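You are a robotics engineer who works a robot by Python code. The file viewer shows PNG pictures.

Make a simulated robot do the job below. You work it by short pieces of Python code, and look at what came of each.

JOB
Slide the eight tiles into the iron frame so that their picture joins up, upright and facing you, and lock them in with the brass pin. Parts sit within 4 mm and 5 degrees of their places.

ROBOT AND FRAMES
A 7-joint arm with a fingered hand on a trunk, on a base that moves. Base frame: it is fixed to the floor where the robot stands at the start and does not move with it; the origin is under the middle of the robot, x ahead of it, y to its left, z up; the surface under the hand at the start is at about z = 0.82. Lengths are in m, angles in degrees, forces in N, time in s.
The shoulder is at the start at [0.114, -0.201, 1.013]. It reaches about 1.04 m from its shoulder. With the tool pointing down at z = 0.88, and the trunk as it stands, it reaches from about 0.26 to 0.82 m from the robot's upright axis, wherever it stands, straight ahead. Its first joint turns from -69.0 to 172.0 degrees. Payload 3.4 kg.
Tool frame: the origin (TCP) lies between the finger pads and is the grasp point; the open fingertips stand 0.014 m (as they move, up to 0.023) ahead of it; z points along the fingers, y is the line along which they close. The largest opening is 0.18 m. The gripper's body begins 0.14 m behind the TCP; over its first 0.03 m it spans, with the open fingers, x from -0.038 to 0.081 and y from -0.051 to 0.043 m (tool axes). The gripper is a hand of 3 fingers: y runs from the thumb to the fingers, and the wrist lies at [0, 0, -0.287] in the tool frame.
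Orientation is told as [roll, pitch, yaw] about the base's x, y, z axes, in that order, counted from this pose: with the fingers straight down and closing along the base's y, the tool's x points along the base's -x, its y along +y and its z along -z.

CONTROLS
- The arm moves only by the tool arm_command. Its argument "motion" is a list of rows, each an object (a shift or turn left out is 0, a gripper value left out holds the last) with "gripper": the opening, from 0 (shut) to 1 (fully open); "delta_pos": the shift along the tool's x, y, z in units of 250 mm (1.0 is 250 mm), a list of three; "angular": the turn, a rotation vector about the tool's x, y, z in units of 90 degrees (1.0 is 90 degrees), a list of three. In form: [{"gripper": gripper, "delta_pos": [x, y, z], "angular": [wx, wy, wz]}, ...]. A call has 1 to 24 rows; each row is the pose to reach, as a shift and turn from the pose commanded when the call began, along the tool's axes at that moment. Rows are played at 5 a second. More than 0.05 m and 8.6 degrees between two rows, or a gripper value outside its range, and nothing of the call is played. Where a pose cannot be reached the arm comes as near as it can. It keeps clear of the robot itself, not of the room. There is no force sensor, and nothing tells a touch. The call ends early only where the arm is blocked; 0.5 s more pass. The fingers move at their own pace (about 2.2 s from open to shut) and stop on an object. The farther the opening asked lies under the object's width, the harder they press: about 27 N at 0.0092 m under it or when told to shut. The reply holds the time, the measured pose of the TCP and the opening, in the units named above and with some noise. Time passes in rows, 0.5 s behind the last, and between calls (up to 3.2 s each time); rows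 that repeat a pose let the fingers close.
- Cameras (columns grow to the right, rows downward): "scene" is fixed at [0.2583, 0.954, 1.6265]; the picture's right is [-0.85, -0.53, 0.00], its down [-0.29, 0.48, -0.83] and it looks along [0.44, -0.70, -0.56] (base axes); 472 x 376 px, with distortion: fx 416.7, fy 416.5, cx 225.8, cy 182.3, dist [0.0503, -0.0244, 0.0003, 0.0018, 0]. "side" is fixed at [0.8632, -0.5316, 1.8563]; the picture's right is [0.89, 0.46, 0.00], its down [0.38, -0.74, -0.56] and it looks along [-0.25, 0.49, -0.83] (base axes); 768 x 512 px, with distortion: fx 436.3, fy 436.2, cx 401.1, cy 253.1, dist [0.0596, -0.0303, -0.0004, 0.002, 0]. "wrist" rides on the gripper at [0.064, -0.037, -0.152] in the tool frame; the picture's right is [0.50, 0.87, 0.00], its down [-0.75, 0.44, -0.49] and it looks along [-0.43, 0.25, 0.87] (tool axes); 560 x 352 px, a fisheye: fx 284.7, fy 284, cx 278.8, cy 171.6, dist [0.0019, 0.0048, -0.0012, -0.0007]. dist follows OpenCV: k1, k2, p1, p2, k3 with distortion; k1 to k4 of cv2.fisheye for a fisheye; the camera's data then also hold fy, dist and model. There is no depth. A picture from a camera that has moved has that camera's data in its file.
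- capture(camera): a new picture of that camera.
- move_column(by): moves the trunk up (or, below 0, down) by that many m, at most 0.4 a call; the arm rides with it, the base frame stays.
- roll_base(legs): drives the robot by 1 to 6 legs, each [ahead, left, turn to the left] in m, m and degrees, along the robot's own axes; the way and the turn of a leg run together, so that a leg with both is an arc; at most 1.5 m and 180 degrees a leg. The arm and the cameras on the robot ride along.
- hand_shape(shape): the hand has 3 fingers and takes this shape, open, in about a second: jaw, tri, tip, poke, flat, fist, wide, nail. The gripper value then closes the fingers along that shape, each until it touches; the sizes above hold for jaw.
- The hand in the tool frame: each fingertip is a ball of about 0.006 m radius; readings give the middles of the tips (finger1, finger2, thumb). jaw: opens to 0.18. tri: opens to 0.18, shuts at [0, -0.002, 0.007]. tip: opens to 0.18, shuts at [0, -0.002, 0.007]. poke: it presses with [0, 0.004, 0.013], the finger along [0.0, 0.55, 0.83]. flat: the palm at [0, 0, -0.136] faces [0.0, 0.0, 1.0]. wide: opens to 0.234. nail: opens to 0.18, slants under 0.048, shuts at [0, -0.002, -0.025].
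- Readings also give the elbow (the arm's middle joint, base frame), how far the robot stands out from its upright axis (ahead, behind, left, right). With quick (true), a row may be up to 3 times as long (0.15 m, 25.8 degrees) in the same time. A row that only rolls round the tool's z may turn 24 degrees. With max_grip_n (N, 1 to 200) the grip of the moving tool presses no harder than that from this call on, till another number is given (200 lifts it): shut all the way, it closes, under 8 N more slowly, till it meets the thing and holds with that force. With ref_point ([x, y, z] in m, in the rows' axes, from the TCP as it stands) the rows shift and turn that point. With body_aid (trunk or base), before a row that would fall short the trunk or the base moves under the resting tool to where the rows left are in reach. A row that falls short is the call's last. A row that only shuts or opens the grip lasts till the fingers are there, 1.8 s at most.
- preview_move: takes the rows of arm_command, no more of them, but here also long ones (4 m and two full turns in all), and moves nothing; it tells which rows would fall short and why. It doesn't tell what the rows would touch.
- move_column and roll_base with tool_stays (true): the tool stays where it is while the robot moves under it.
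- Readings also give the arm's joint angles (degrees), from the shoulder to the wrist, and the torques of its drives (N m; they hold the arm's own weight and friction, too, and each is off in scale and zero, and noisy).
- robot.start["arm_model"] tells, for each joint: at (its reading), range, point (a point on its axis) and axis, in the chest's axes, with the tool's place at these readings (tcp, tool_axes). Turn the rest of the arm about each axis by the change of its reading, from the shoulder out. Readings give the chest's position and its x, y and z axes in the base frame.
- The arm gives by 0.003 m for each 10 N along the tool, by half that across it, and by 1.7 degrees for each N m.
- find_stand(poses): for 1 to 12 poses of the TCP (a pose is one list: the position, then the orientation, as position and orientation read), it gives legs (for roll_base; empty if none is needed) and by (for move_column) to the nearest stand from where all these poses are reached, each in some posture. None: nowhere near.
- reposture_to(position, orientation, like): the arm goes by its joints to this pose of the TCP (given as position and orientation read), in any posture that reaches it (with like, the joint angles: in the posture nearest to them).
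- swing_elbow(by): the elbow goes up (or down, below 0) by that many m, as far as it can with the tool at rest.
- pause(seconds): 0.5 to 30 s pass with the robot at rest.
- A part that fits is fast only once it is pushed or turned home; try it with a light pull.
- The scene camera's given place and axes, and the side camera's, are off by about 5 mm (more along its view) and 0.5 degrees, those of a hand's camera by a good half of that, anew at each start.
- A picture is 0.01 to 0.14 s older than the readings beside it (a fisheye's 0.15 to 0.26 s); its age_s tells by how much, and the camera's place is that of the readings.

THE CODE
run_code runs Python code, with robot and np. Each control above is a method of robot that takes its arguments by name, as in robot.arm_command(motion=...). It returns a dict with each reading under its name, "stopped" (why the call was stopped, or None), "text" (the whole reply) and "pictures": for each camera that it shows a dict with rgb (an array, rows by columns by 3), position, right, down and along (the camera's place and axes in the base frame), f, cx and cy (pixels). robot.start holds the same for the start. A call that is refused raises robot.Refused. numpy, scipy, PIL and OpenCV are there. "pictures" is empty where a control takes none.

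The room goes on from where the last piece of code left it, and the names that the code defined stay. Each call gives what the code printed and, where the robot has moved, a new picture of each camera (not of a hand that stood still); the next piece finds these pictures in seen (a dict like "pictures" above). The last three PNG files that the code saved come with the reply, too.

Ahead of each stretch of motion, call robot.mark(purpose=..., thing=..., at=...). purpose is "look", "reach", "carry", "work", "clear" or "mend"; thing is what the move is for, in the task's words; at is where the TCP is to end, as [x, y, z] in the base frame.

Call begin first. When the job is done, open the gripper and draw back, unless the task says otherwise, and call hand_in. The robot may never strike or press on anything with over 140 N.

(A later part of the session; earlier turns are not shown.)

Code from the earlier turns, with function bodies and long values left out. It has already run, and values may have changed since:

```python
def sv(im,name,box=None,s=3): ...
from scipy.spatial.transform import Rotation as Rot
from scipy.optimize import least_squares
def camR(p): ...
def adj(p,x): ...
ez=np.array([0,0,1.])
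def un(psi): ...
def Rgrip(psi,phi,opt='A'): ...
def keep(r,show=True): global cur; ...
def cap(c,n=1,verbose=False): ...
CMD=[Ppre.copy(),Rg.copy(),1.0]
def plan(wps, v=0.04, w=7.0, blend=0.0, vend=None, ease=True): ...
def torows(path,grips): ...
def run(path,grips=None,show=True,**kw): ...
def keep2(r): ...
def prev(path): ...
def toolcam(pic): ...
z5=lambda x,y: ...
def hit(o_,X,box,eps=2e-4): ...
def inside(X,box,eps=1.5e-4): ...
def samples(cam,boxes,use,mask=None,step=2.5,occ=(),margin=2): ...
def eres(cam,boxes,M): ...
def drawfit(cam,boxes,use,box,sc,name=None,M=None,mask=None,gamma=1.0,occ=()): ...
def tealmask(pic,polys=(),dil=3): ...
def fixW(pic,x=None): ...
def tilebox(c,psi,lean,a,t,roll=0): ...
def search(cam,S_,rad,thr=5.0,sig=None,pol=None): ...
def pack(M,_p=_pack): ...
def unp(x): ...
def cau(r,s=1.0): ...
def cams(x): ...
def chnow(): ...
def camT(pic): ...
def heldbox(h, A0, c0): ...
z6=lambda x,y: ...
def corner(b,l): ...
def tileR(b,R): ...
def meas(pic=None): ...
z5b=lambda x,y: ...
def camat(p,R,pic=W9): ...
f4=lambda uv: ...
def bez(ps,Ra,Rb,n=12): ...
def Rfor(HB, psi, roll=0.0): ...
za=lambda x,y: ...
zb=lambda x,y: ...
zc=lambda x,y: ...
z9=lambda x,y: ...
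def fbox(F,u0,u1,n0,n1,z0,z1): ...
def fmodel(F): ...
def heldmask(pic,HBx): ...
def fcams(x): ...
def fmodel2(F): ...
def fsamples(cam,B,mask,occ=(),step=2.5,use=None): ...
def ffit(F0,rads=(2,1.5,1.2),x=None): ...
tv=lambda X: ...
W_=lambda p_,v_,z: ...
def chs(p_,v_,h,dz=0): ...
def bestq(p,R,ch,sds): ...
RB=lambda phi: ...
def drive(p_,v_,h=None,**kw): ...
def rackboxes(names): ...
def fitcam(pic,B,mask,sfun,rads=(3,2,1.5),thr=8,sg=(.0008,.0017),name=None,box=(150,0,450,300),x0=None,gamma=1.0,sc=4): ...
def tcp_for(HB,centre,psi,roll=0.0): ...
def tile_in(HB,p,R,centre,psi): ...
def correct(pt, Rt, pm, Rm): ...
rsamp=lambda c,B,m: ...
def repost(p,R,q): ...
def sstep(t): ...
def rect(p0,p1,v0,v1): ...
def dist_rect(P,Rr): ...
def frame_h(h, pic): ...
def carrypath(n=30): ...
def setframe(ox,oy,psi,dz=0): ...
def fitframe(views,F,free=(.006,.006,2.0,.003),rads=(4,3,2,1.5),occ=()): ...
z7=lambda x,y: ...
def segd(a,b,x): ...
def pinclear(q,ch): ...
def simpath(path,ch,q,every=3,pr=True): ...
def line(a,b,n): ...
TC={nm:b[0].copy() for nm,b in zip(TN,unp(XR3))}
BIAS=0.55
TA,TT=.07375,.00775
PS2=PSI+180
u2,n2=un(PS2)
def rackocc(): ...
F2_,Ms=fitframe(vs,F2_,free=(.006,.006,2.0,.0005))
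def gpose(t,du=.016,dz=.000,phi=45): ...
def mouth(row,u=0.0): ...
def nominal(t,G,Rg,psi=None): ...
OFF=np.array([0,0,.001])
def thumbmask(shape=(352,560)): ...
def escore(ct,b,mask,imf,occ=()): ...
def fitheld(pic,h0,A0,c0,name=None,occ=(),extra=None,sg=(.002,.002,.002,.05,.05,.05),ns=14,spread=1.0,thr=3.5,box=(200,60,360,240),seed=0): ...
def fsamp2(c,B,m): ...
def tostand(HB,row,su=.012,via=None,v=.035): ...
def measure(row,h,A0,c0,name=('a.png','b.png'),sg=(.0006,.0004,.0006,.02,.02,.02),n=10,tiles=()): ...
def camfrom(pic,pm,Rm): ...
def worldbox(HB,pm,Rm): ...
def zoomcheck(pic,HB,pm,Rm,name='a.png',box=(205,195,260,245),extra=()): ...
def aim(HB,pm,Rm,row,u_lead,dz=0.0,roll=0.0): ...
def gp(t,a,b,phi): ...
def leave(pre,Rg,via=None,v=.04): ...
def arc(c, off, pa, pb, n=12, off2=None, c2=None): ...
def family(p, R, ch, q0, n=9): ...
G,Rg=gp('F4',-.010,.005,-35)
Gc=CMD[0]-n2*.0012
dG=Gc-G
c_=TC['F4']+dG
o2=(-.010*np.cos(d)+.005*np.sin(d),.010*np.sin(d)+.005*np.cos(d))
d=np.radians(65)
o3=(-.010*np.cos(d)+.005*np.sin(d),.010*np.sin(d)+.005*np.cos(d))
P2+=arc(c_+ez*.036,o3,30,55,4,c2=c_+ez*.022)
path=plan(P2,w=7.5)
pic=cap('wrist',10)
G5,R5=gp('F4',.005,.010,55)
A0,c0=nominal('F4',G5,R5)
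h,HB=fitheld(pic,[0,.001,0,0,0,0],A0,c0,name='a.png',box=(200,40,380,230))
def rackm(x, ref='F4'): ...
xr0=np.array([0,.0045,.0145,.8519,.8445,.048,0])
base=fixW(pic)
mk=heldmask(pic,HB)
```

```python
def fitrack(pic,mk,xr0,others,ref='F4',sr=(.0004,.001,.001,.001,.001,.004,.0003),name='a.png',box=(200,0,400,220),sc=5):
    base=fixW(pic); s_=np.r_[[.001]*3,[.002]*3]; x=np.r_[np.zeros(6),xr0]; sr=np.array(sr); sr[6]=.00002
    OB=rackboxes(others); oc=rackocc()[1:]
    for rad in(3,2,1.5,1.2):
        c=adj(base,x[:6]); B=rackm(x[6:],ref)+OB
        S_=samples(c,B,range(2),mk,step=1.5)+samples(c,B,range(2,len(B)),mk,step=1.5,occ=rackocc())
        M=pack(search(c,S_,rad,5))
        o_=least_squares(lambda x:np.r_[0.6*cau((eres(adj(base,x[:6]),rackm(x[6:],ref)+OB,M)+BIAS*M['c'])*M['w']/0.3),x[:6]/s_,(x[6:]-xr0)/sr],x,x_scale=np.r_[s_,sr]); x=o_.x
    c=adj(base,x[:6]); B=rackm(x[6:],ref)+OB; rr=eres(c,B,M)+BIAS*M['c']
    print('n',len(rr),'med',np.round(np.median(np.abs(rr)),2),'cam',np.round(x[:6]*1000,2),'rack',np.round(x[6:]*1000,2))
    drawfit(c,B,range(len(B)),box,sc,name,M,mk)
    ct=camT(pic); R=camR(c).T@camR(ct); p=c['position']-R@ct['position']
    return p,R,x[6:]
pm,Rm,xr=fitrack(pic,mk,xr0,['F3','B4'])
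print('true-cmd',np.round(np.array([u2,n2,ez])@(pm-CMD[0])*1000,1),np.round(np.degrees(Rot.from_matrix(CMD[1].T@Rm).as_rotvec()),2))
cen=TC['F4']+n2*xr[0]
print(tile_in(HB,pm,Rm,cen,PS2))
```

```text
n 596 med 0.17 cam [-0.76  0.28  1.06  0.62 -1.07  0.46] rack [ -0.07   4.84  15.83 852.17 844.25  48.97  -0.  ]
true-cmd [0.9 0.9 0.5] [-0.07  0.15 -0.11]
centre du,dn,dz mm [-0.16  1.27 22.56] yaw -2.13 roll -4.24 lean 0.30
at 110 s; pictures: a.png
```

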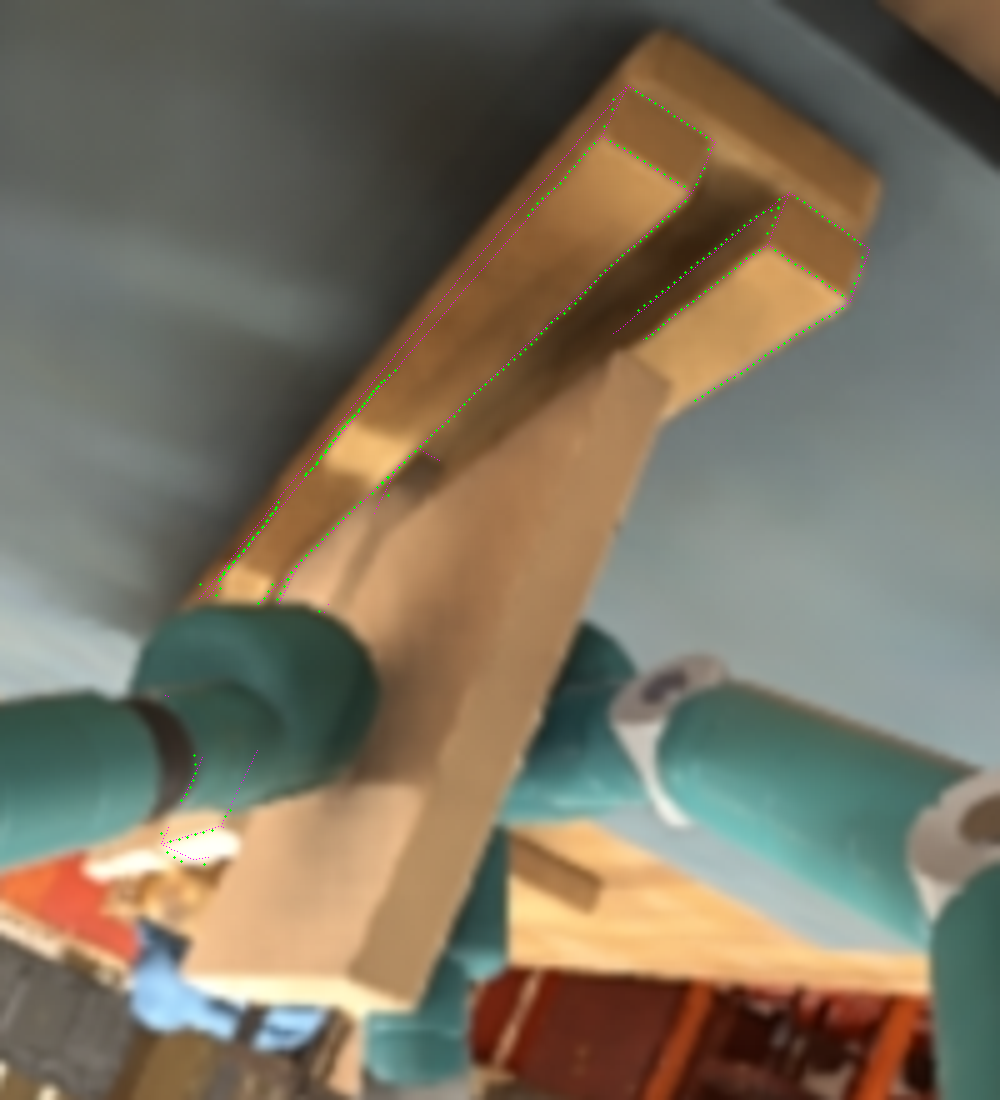

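```python
def put(cen,dz): return correct(*tcp_for(HB,cen+ez*dz,PS2),pm,Rm)
a_=put(cen,.013); b_=put(cen,.0002)
path=plan([(a_[0],a_[1],.005)],w=2.5,ease=False)+[ (a_[0]+(b_[0]-a_[0])*f,b_[1]) for f in (.15,.4,.7,.92,1)]
print(len(path),simpath(path,chnow(),cur['joint angles'],3))
r=run(path,0.0)
pic=cap('wrist',8)
h,HB=fitheld(pic,h,A0,c0,name='b.png',sg=(.0006,.0004,.0006,.02,.02,.02),spread=.4,ns=6,box=(200,40,380,230),extra=None)
pm,Rm,xr2=fitrack(pic,heldmask(pic,HB),xr,['F3','B4'],sr=(.0002,.0002,.0002,.0002,.0002,.0002,.0003))
print(tile_in(HB,pm,Rm,cen,PS2))
```

```text
[ 0.624 -0.473  0.908] [  77.  104. -119.   81.   -8.   54.  -29.] m28 e0.0000 pin 0.150 [ 0.42 -0.75  1.27]
   [ 0.625 -0.472  0.898] [  76.  103. -119.   80.  -10.   54.  -28.] m28 e0.0000 pin 0.152 [ 0.43 -0.75  1.26]
   [ 0.625 -0.472  0.89 ] [  76.  102. -120.   79.   -9.   54.  -29.] m27 e0.0000 pin 0.154 [ 0.43 -0.74  1.26]
7 (array([  76.4937,  101.9968, -120.0212,   79.4617,   -8.8346,   53.5768,  -29.3498]), (27, np.float64(0.15), 54))
t 111.9 pos [0.676, -0.3943, 0.8895] ori [-0.4, -50.9, 99.3] gap 0.0093 err mm [-0.9  0.1 -0.9] q [76.3, 103.1, -119.4, 80.7, -9.3, 53.1, -29.4]
held n 368 med 0.16 shift [-1.37  1.45 -0.02] rot [ 1.55 -4.46  1.45] scores [4.21 4.21 4.21 4.21 4.21]
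n 420 med 0.16 cam [-1.28 -0.19  1.98 -0.   -1.94 -1.58] rack [  0.02   4.85  15.91 852.12 844.24  49.06  -0.  ]
centre du,dn,dz mm [-0.36 -0.84  1.83] yaw -0.13 roll -0.38 lean -0.14
at 112 s; pictures: scene, wrist, side, b.png, a.png
```

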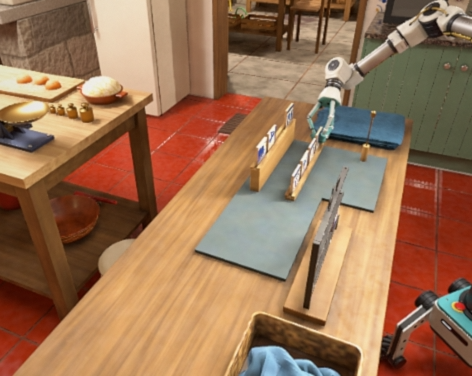

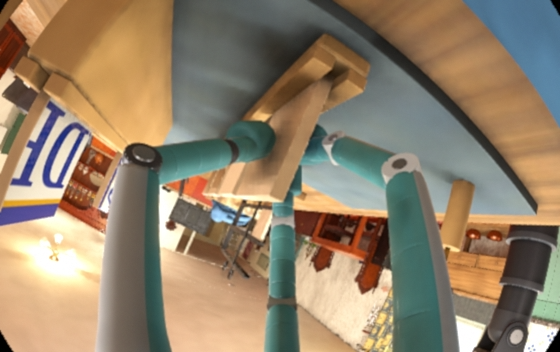

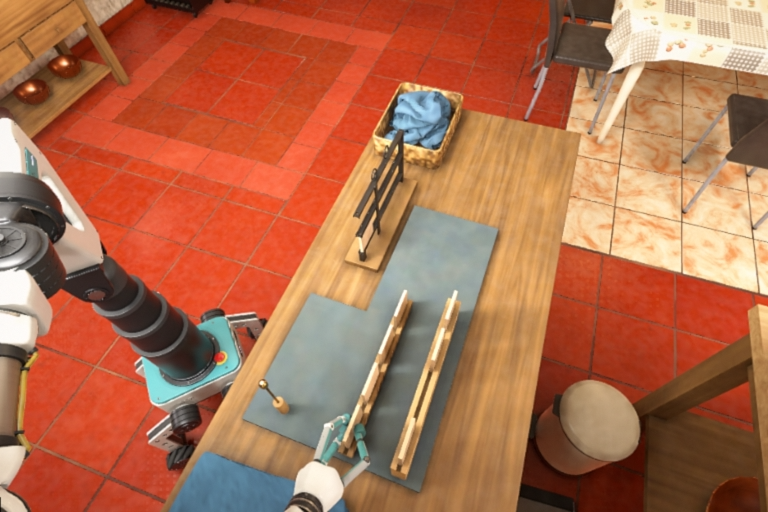

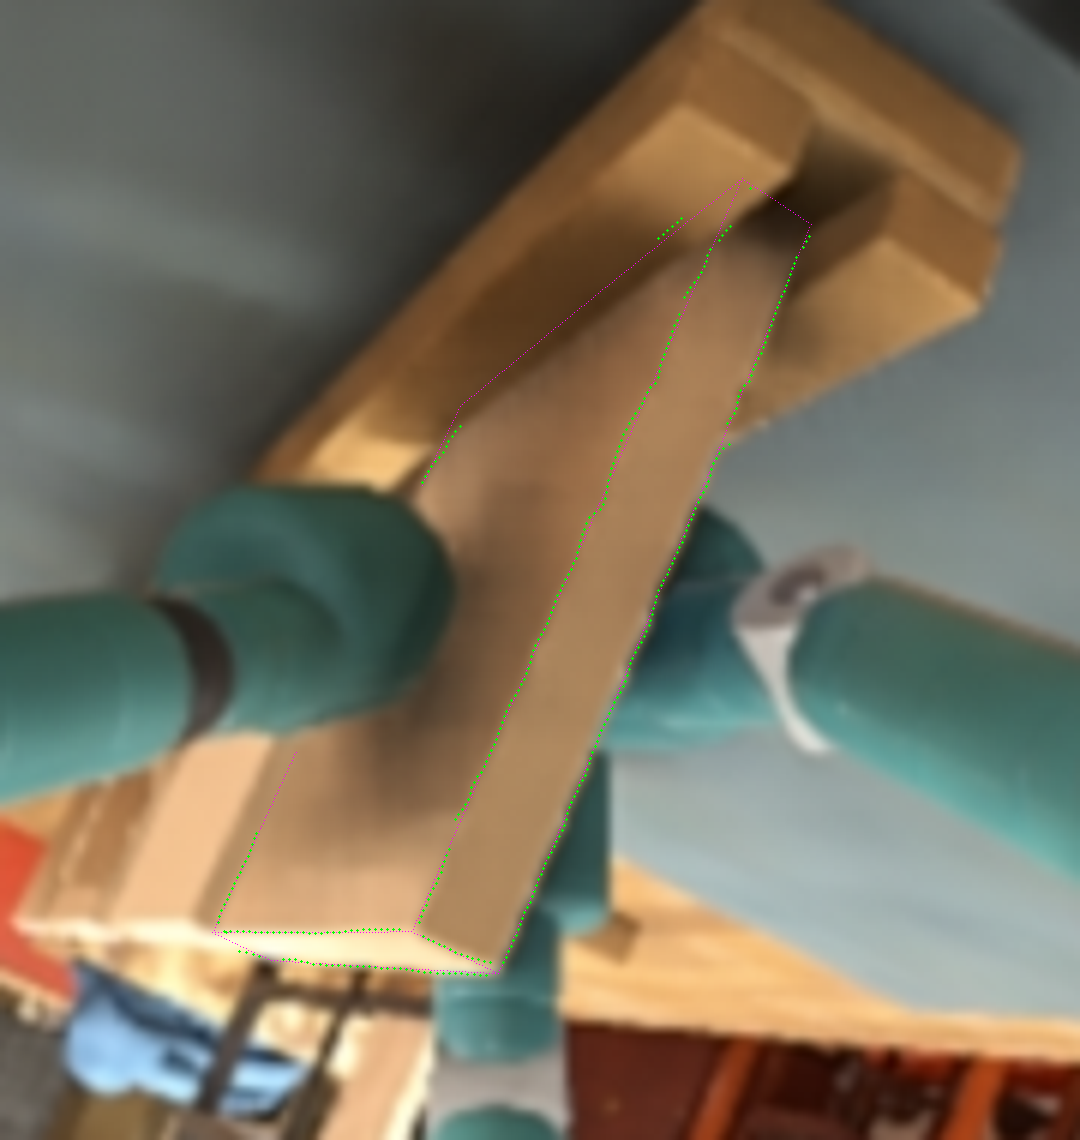

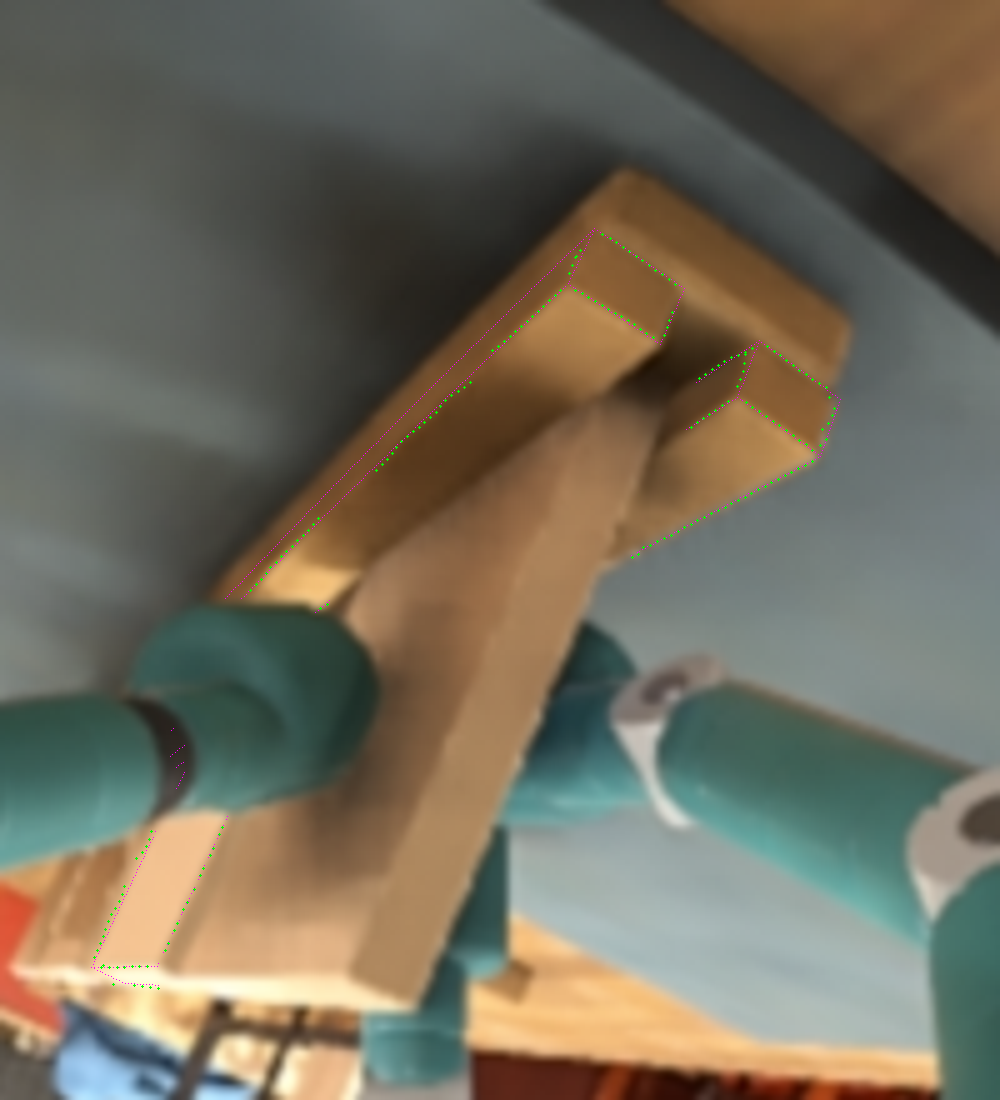

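```python
b_=put(cen+n2*.0000,.0002)
run([(b_[0],b_[1])],0.0,show=False)
robot.mark(purpose='reach',thing='tile (barrel, left half): new grip for the second quarter turn',at=[float(x) for x in gp('F4',0,.016,-42)[0]])
run([(CMD[0].copy(),CMD[1].copy())],0.19,show=False)
G,Rg=gp('F4',0,.016,-42)
pts=bez([CMD[0],CMD[0]+ez*.008,G-OFF-n2*.0012+ez*.004,G-OFF-n2*.0012],CMD[1],Rg,12)
path=plan([(p,R,.02) for p,R in pts],w=7.8)
print(len(path),simpath(path,chnow(),cur['joint angles'],3)); prev(path)
r=run(path,0.19)
```

```text
[ 0.624 -0.473  0.89 ] [  74.  102. -116.   80.  -15.   52.  -24.] m31 e0.0000 pin 0.149 [ 0.43 -0.74  1.27]
   [ 0.624 -0.472  0.894] [ 65. 101. -92.  85. -54.  55.  13.] m46 e0.0000 pin 0.124 [ 0.44 -0.73  1.28]
   [ 0.624 -0.47   0.897] [ 64.  93. -77.  87. -86.  75.  40.] m40 e0.0000 pin 0.114 [ 0.48 -0.69  1.27]
   [ 0.624 -0.469  0.898] [  68.   79.  -74.   84. -106.   98.   51.] m17 e0.0000 pin 0.122 [ 0.51 -0.61  1.23]
   [ 0.624 -0.468  0.897] [  70.   66.  -79.   76. -119.  114.   54.] m1 e0.0000 pin 0.110 [ 0.53 -0.53  1.21]
   [ 0.624 -0.468  0.896] [  71.   65.  -80.   75. -120.  115.   55.] m0 e0.0006 pin 0.106 [ 0.53 -0.52  1.2 ]
14 (array([  70.5232,   64.9728,  -79.5466,   75.2512, -119.682 ,  115.    ,   54.5347]), (0, np.float64(0.106), 51))
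preview: every row is in reach
fingertips at the last pose, as now bent (base frame): [[0.665, -0.411, 0.905], [0.662, -0.381, 0.878], [0.699, -0.392, 0.891]]
t 117.1 pos [0.6746, -0.3908, 0.8966] ori [-0.1, 41.7, 96.9] gap 0.0346 err mm [-0.3 -0.7  0.2] q [72.9, 66.4, -82.6, 77.5, -117.8, 114.5, 56.0]
at 117 s; pictures: scene, wrist, side
```

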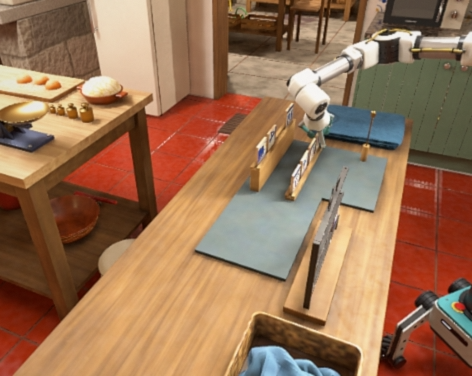

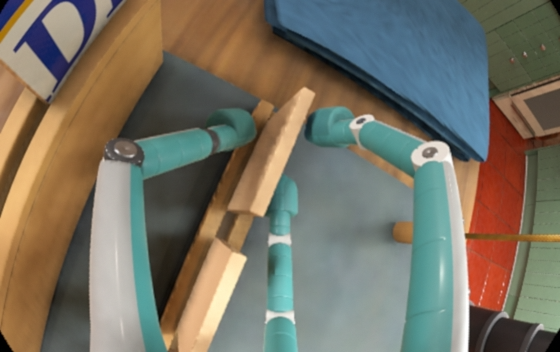

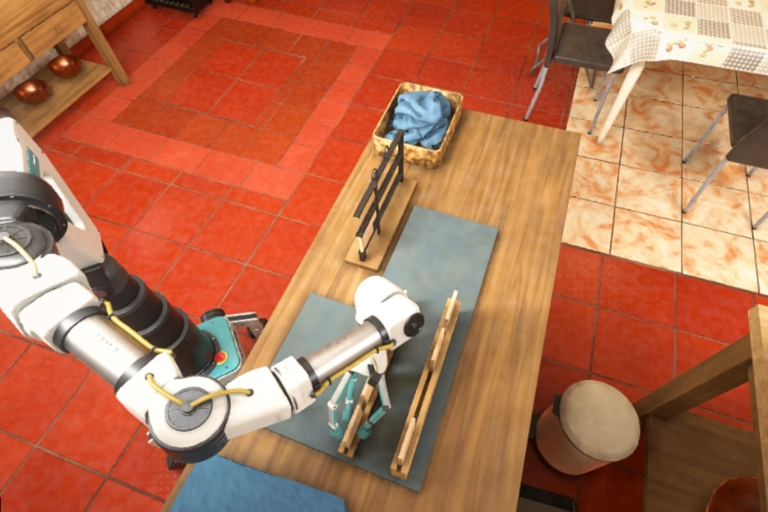

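```python
INRACK=['F1','F2','F3','B1','B2','B4']
def boxdist(X,B):
    l=np.abs((X-B[0])@B[1].T)-B[2]; return np.linalg.norm(np.maximum(l,0),axis=1)+np.minimum(l.max(1),0)
_g=np.linspace(-1,1,7); TS_=np.array([(a,b,c) for a in _g for b in(-1,1) for c in _g])
def tileclear(path,HBx,names,skip=2):
    OB=rackboxes(names)+rackocc()+fmodel2(F2_); out=[]
    L=HBx[0]+(TS_*HBx[2])@HBx[1]
    for p,R in path: out.append(min(boxdist(p+L@R.T,B).min() for B in OB))
    return np.round(np.array(out)*1000).astype(int)
G8,R8=gp('F4',.016,0,48); A0,c0=nominal('F4',G8,R8); h=np.array([0,.001,0,0,0,0.]); HB=heldbox(h,A0,c0)
uu,nn=un(F2_['psi'])
pt,Rt=tcp_for(HB,mouth(0,.028+TA/2),F2_['psi']); pt=pt-OFF
p1=CMD[0]+ez*.013; R1=Rgrip(PS2,-40.5)
pts=bez([p1,p1+ez*.06,W_(.53,-.42,.97),pt+uu*.13+ez*.02,pt+uu*.05,pt],R1,Rt,20)
path=plan([(p1,R1,.007)]+[(p,R,.04 if i<18 else .02) for i,(p,R) in enumerate(pts)],w=7.5)
print(len(path),tileclear(path,HB,INRACK)); print(simpath(path,chnow(),cur['joint angles'],2)); prev(path)
```

```text
16 [ -6   1  14   6  23  45  68  85 100 114 125  96  66  45  33  28]
   [ 0.624 -0.468  0.899] [  73.   66.  -83.   76. -118.  114.   55.] m1 e0.0000 pin 0.112 [ 0.53 -0.52  1.21]
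   [ 0.622 -0.467  0.922] [  74.   70.  -80.   80. -115.  113.   55.] m2 e0.0000 pin 0.131 [ 0.53 -0.55  1.22]
   [ 0.593 -0.443  0.949] [  75.   78.  -75.   90. -105.  107.   58.] m8 e0.0000 pin 0.112 [ 0.52 -0.6   1.24]
   [ 0.548 -0.389  0.953] [ 73.  84. -73. 100. -95.  95.  64.] m20 e0.0000 pin 0.096 [ 0.5  -0.63  1.25]
   [ 0.51  -0.322  0.946] [ 71.  85. -73. 107. -91.  81.  69.] m34 e0.0000 pin 0.103 [ 0.5  -0.64  1.25]
   [ 0.483 -0.249  0.933] [ 67.  85. -75. 111. -89.  63.  72.] m33 e0.0000 pin 0.123 [ 0.5  -0.64  1.25]
   [ 0.47  -0.182  0.921] [ 62.  83. -77. 111. -87.  43.  69.] m33 e0.0000 pin 0.083 [ 0.5  -0.64  1.23]
   [ 0.467 -0.143  0.917] [ 57.  82. -79. 110. -80.  26.  60.] m34 e0.0000 pin 0.044 [ 0.5  -0.63  1.22]
   [ 0.467 -0.137  0.917] [ 56.  82. -80. 109. -78.  23.  57.] m35 e0.0000 pin 0.036 [ 0.5  -0.63  1.22]
(array([ 55.8365,  81.913 , -79.6061, 109.3324, -77.7532,  23.282 ,  57.04  ]), (1, np.float64(0.036), 23))
preview: every row is in reach
fingertips at the last pose, as now bent (base frame): [[0.469, -0.09, 0.898], [0.466, -0.063, 0.927], [0.503, -0.072, 0.912]]
at 117 s; pictures: scene, wrist, side
```

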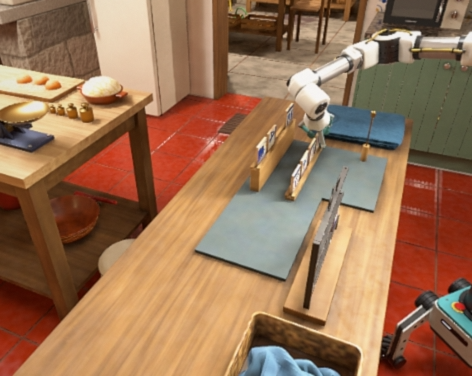

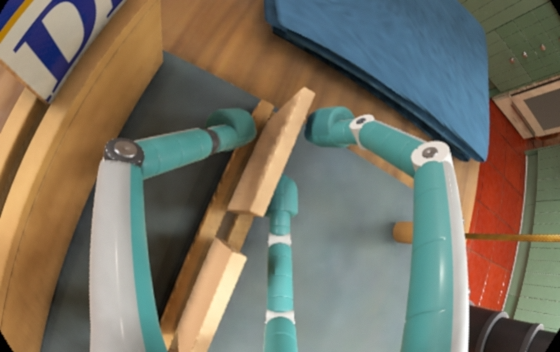

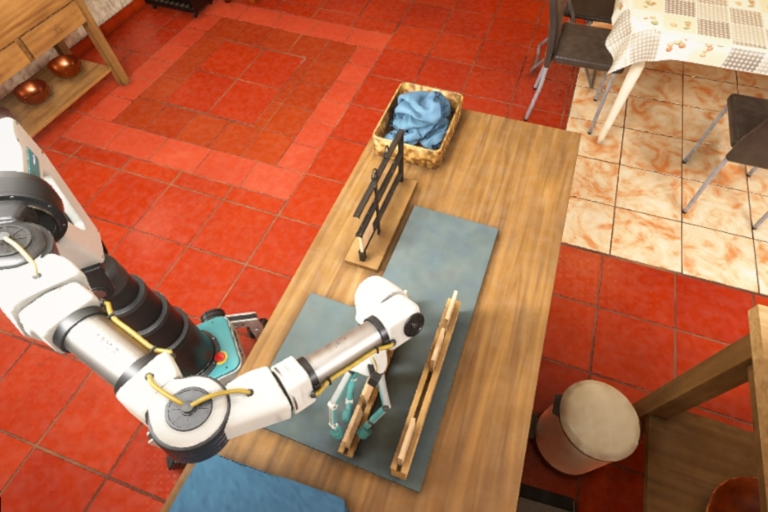

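```python
pts=bez([p1,p1+ez*.055+u2*.03,W_(.53,-.44,.98),pt+uu*.13+ez*.02,pt+uu*.05,pt],R1,Rt,20)
path=plan([(p1,R1,.007)]+[(p,R,.04 if i<18 else .02) for i,(p,R) in enumerate(pts)],w=7.5)
tc=tileclear(path,HB,INRACK); print(tc); w=simpath(path,chnow(),cur['joint angles'],pr=False)[1]; print(w)
assert tc[2:].min()>=10
run([(CMD[0].copy(),CMD[1].copy())],0.0)
robot.mark(purpose='carry',thing='tile (barrel, left half) to the lower channel',at=[float(x) for x in pt])
r=run(path,0.0)
pic=cap('wrist',10); h,HB=fitheld(pic,h,A0,c0,name='c.png')
def intile(row,ul): return tilebox(mouth(row,ul+TA/2)-ez*.0014,F2_['psi'],0,TA,TT)
pic,h,HB,pm,Rm=measure(0,h,A0,c0,tiles=[intile(0,-.077)])
```

```text
[ -5   1  14  17  25  48  70  87 102 114 124 100  68  45  33  28]
(1, np.float64(0.036), 23)
t 118.8 pos [0.6747, -0.3908, 0.8966] ori [-0.1, 41.8, 96.9] gap 0.0088 err mm [-0.2 -0.7  0.2] q [72.9, 66.4, -82.7, 77.5, -117.9, 114.5, 56.0]
t 123.2 pos [0.4798, -0.0824, 0.9171] ori [0.3, -47.9, 97.1] gap 0.0103 err mm [-0.5 -2.3  0.1] q [59.3, 82.3, -83.0, 110.3, -79.5, 23.0, 59.5]
held n 424 med 0.3 shift [-1.42  0.35 -1.88] rot [2.52 0.48 6.6 ] scores [5.6  4.92 4.81 4.39 3.9 ]
held n 427 med 0.29 shift [-1.42  0.32 -1.92] rot [2.54 0.43 6.64] scores [5.68 5.68 5.68 5.68 5.68]
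cam n 305 med 0.26 corr [ 0.38  2.17  0.8   0.03 -1.24  2.11] sd [0.21 0.24 0.34 1.23 0.8  0.59]
centre du,dn,dz mm [28.46 -0.94  2.45] yaw -6.40 roll 0.78 lean 3.30 | true-cmd [0.2 0.  1.2]
   lead top u 28.4 n -7.22 gap to web -0.44
   lead bot u 29.0 n -2.89 gap to web 3.45
at 123 s; pictures: scene, wrist, side, c.png, a.png, b.png
```

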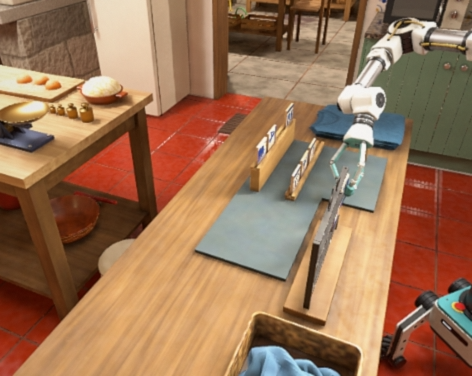

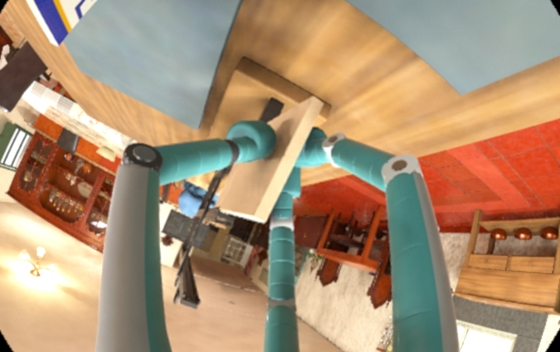

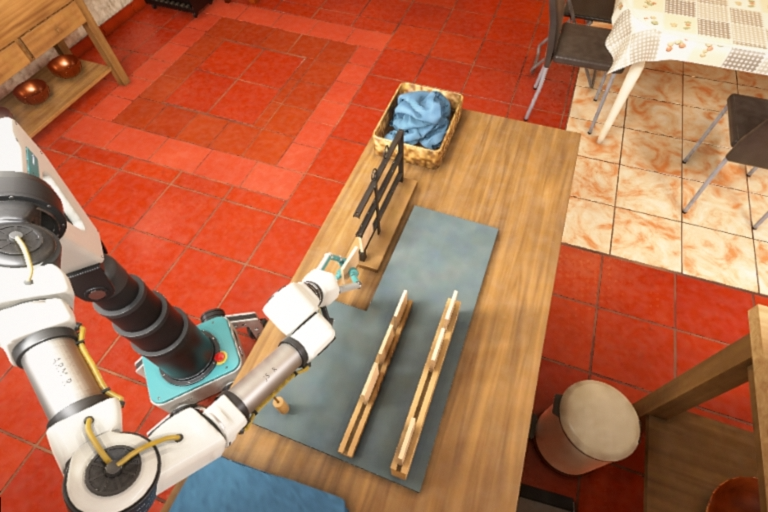

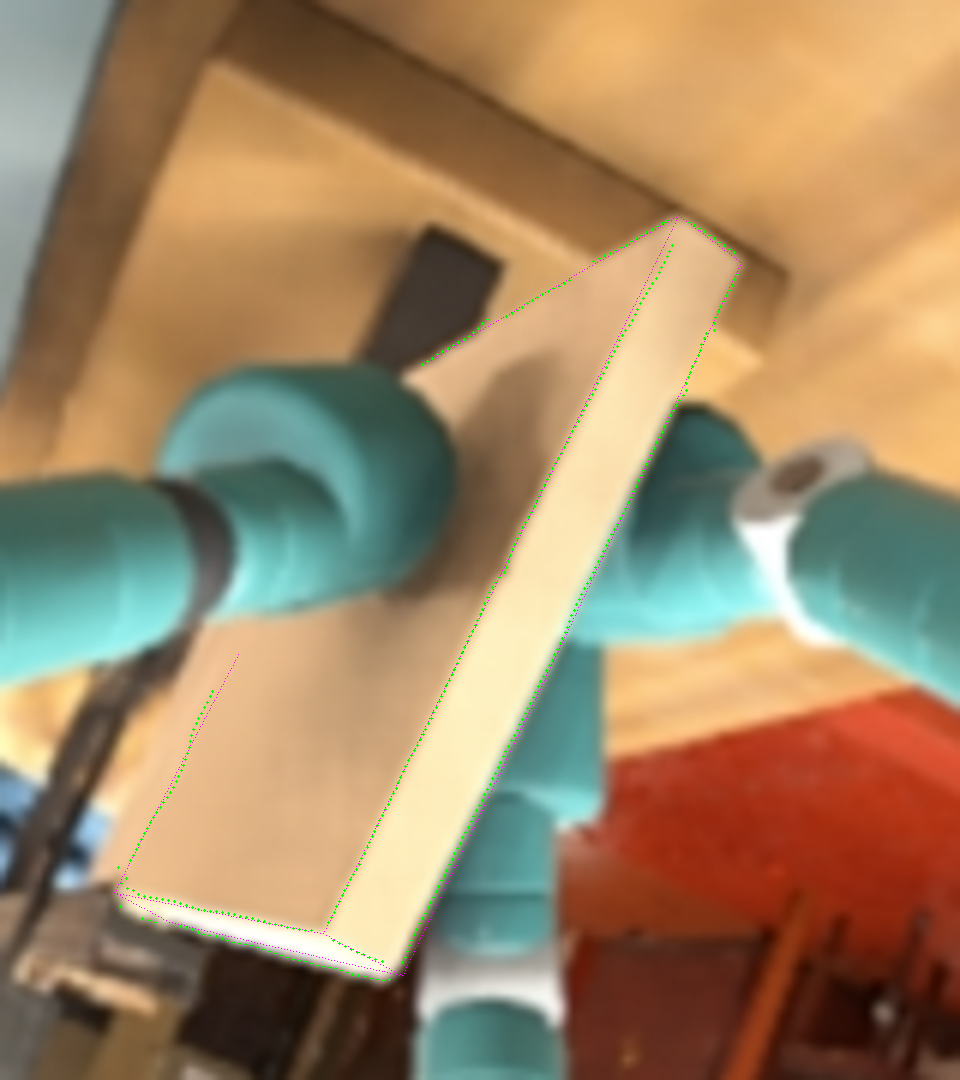

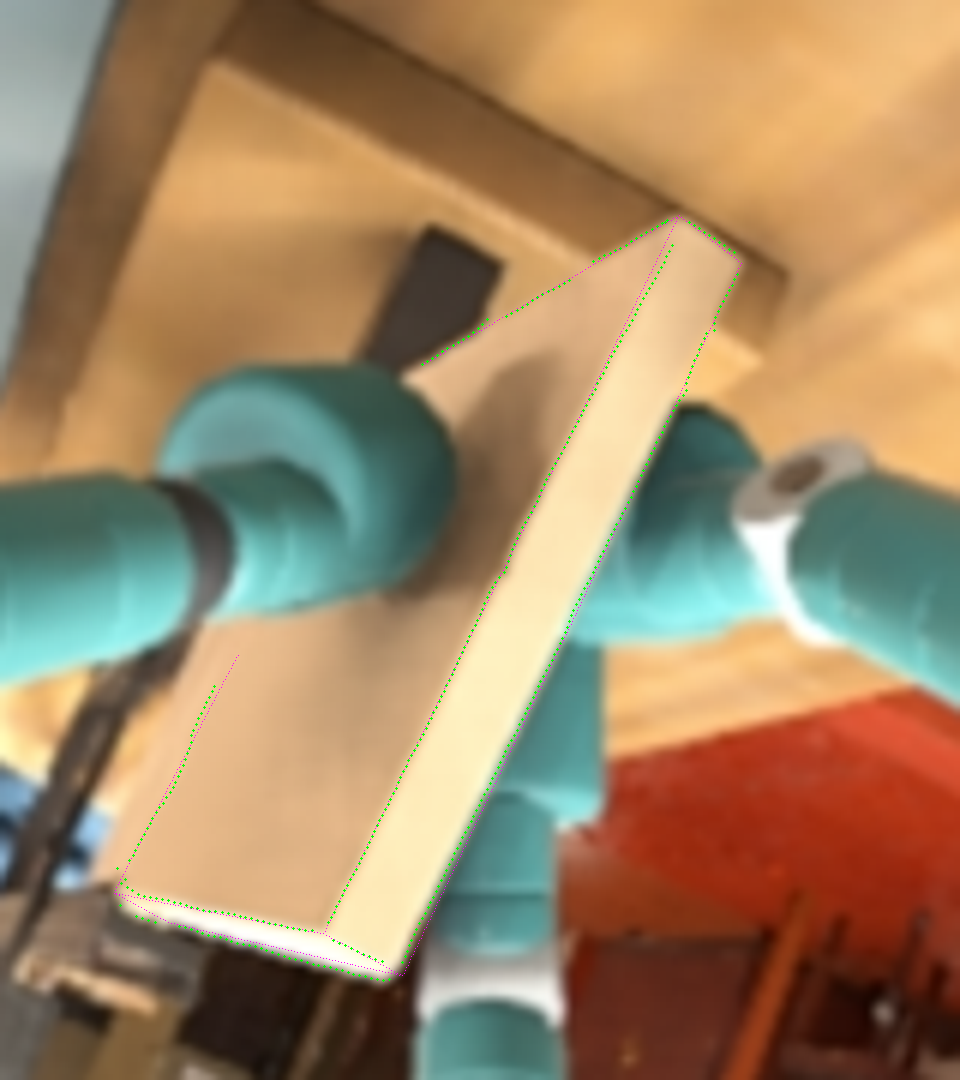

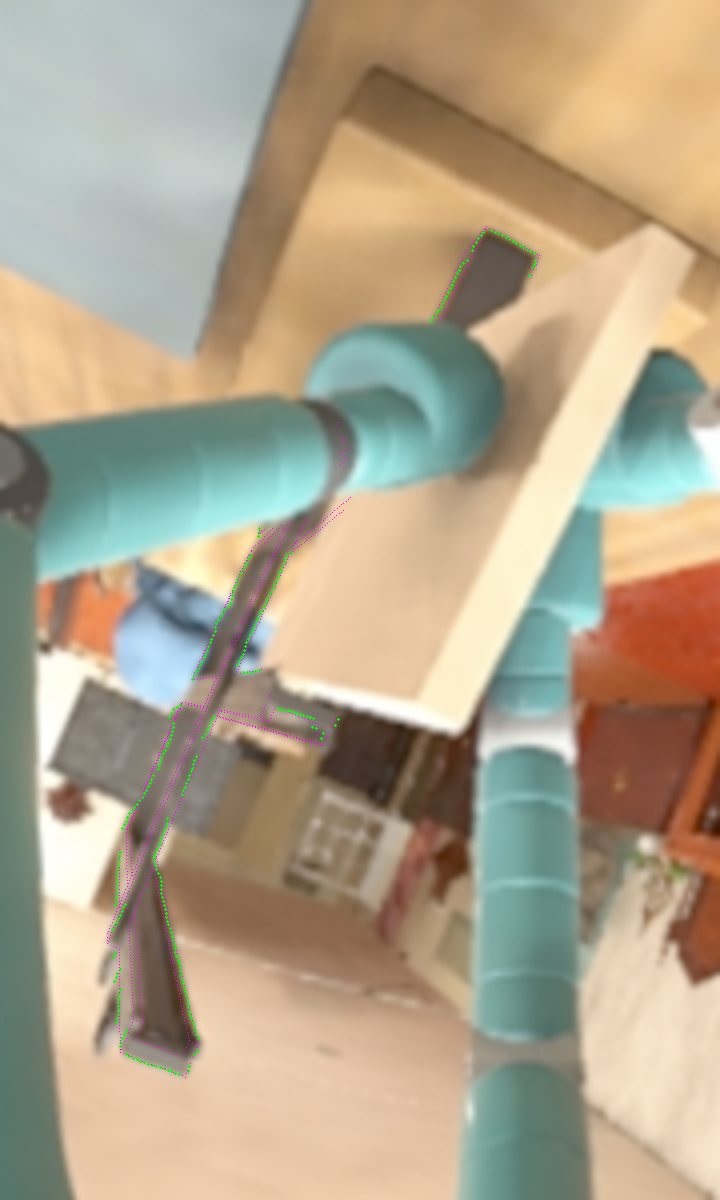

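```python
a_=aim(HB,pm,Rm,0,.012); b_=aim(HB,pm,Rm,0,.007)
path=plan([(a_[0],a_[1],.008),(b_[0],b_[1],.004)],w=3)
w=simpath(path,chnow(),cur['joint angles'],2); print(w)
assert w[1][1]>0.02
r=run(path,0.0)
pic,h,HB,pm,Rm=measure(0,h,A0,c0,tiles=[intile(0,-.077)])
zoomcheck(pic,HB,pm,Rm,'c.png')
```

```text
[ 0.467 -0.134  0.917] [ 59.  82. -83. 109. -76.  23.  55.] m35 e0.0000 pin 0.036 [ 0.5  -0.63  1.22]
   [ 0.468 -0.123  0.915] [ 58.  80. -82. 107. -72.  24.  46.] m37 e0.0000 pin 0.035 [ 0.51 -0.62  1.21]
   [ 0.468 -0.117  0.914] [ 58.  79. -82. 106. -72.  24.  45.] m38 e0.0000 pin 0.036 [ 0.51 -0.61  1.21]
   [ 0.468 -0.116  0.914] [ 58.  78. -82. 106. -72.  24.  45.] m38 e0.0000 pin 0.036 [ 0.51 -0.61  1.21]
(array([ 58.1249,  78.4159, -81.9073, 105.7613, -72.0662,  24.4797,  44.8961]), (35, np.float64(0.035), 23))
t 124.6 pos [0.478, -0.0611, 0.9144] ori [-5.0, -48.2, 107.5] gap 0.0103 err mm [-0.5 -2.1  0.1] q [58.6, 78.8, -81.7, 106.7, -74.1, 24.8, 47.2]
held n 434 med 0.3 shift [-1.27  0.35 -2.09] rot [2.41 0.56 6.61] scores [5.7 5.7 5.7 5.7 5.7]
cam n 391 med 0.2 corr [ 0.82 -0.41  1.04 -0.11 -0.82  0.78] sd [0.17 0.23 0.3  1.11 0.67 0.54]
centre du,dn,dz mm [8.1  0.24 0.64] yaw 0.22 roll 0.17 lean -0.07 | true-cmd [ 0.2 -0.9  1.7]
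   lead top u 8.0 n 0.43 gap to web 0.91
   lead bot u 8.2 n 0.34 gap to web 1.97
at 125 s; pictures: scene, wrist, side, a.png, b.png, c.png
```

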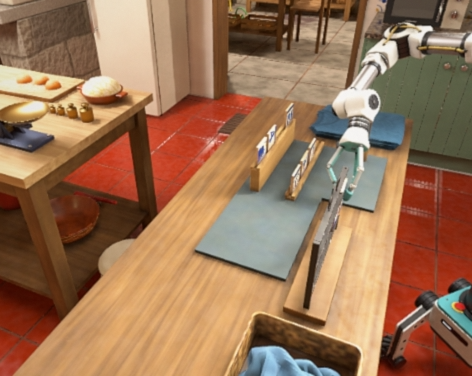

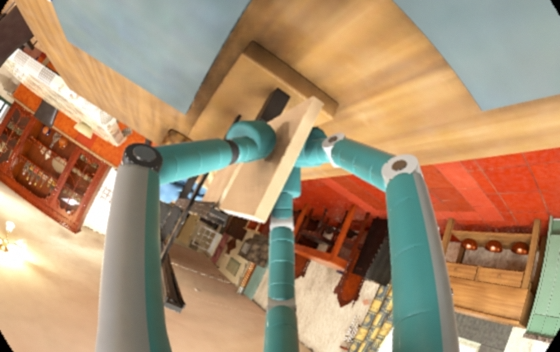

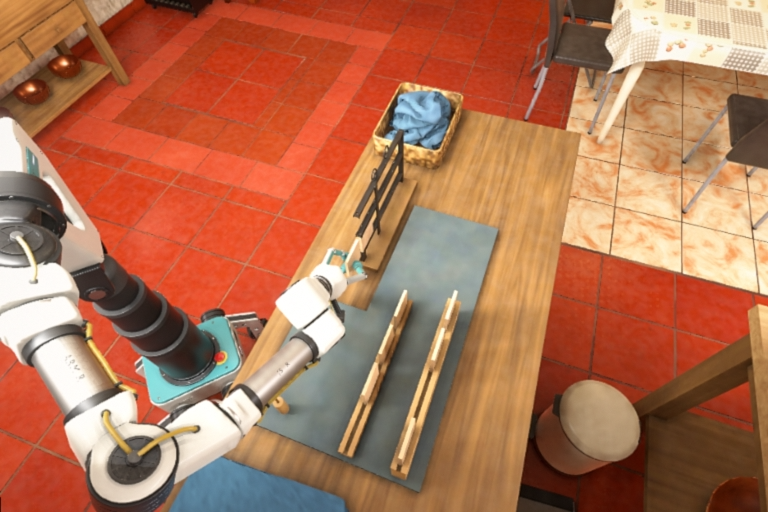

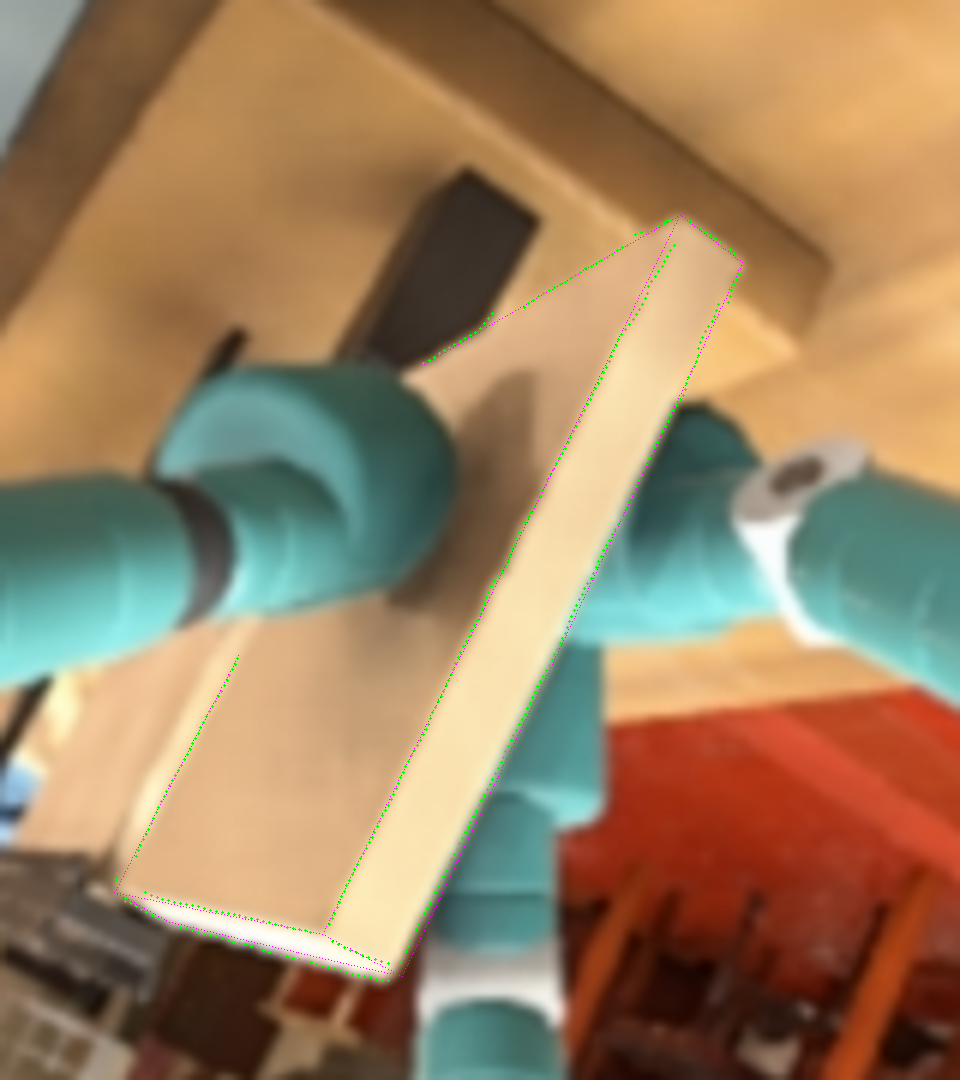

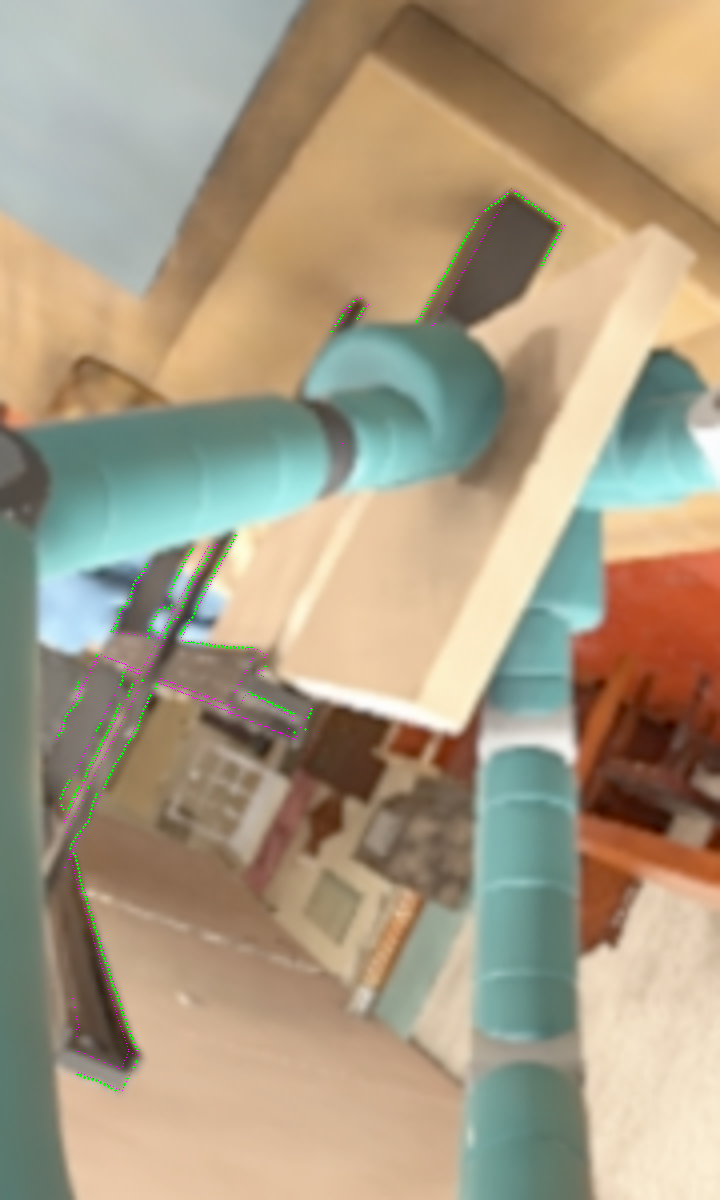

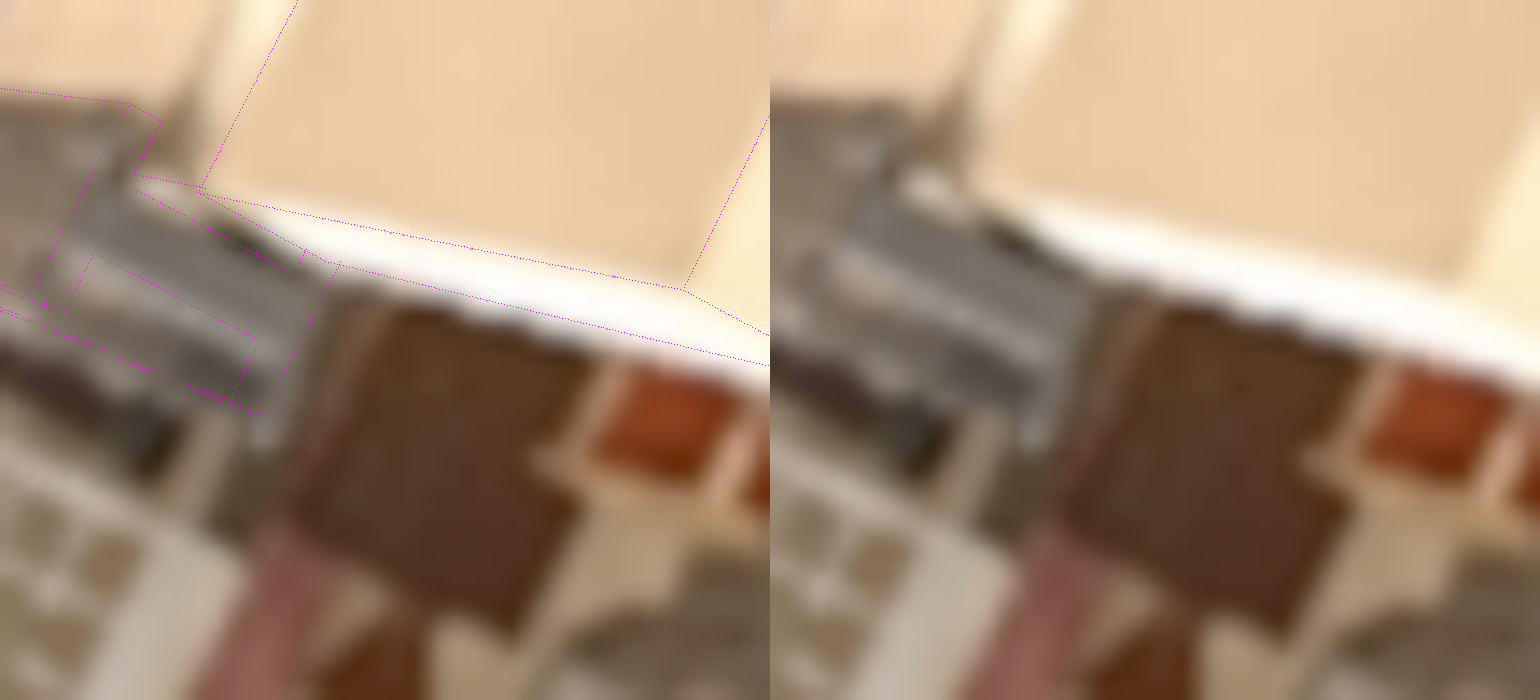

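```python
def inch(row,u1,dz,v,ease=False):
    a=aim(HB,pm,Rm,row,u1,dz); return plan([(a[0],a[1],v)],w=3,ease=ease)
robot.mark(purpose='work',thing='slide tile (barrel, left half) into the lower channel',at=[float(x) for x in aim(HB,pm,Rm,0,-.0765)[0]])
a_=aim(HB,pm,Rm,0,.004,-.0003); b_=aim(HB,pm,Rm,0,-.008,-.0003)
r=run(plan([(a_[0],a_[1],.004),(b_[0],b_[1],.004)],w=3,ease=False),0.0)
hp=h.copy()
pic,h,HB,pm,Rm=measure(0,h,A0,c0,tiles=[intile(0,-.081)])
print('dh',np.round((h-hp)[:3]*1000,2),np.round(np.degrees((h-hp)[3:]),2))
```

```text
t 126.7 pos [0.477, -0.0426, 0.914] ori [-5.0, -48.2, 107.6] gap 0.0103 err mm [0.4 0.4 0.6] q [59.9, 76.2, -81.7, 105.2, -76.7, 25.7, 50.4]
held n 421 med 0.28 shift [-1.58 -0.09 -2.13] rot [ 2.58 -0.36  7.54] scores [5.53 5.53 5.53 5.53 5.53]
cam n 431 med 0.19 corr [ 0.69  1.81  0.41  0.22 -0.07 -0.17] sd [0.14 0.21 0.28 1.08 0.67 0.47]
centre du,dn,dz mm [-10.27  -0.54   0.07] yaw -0.50 roll -0.74 lean 0.49 | true-cmd [0.1 1.2 1.8]
   lead top u -9.8 n -1.17 gap to web 0.90
   lead bot u -10.7 n -0.55 gap to web 1.99
dh [-0.31 -0.44 -0.04] [ 0.17 -0.92  0.93]
at 127 s; pictures: scene, wrist, side, a.png, b.png
```

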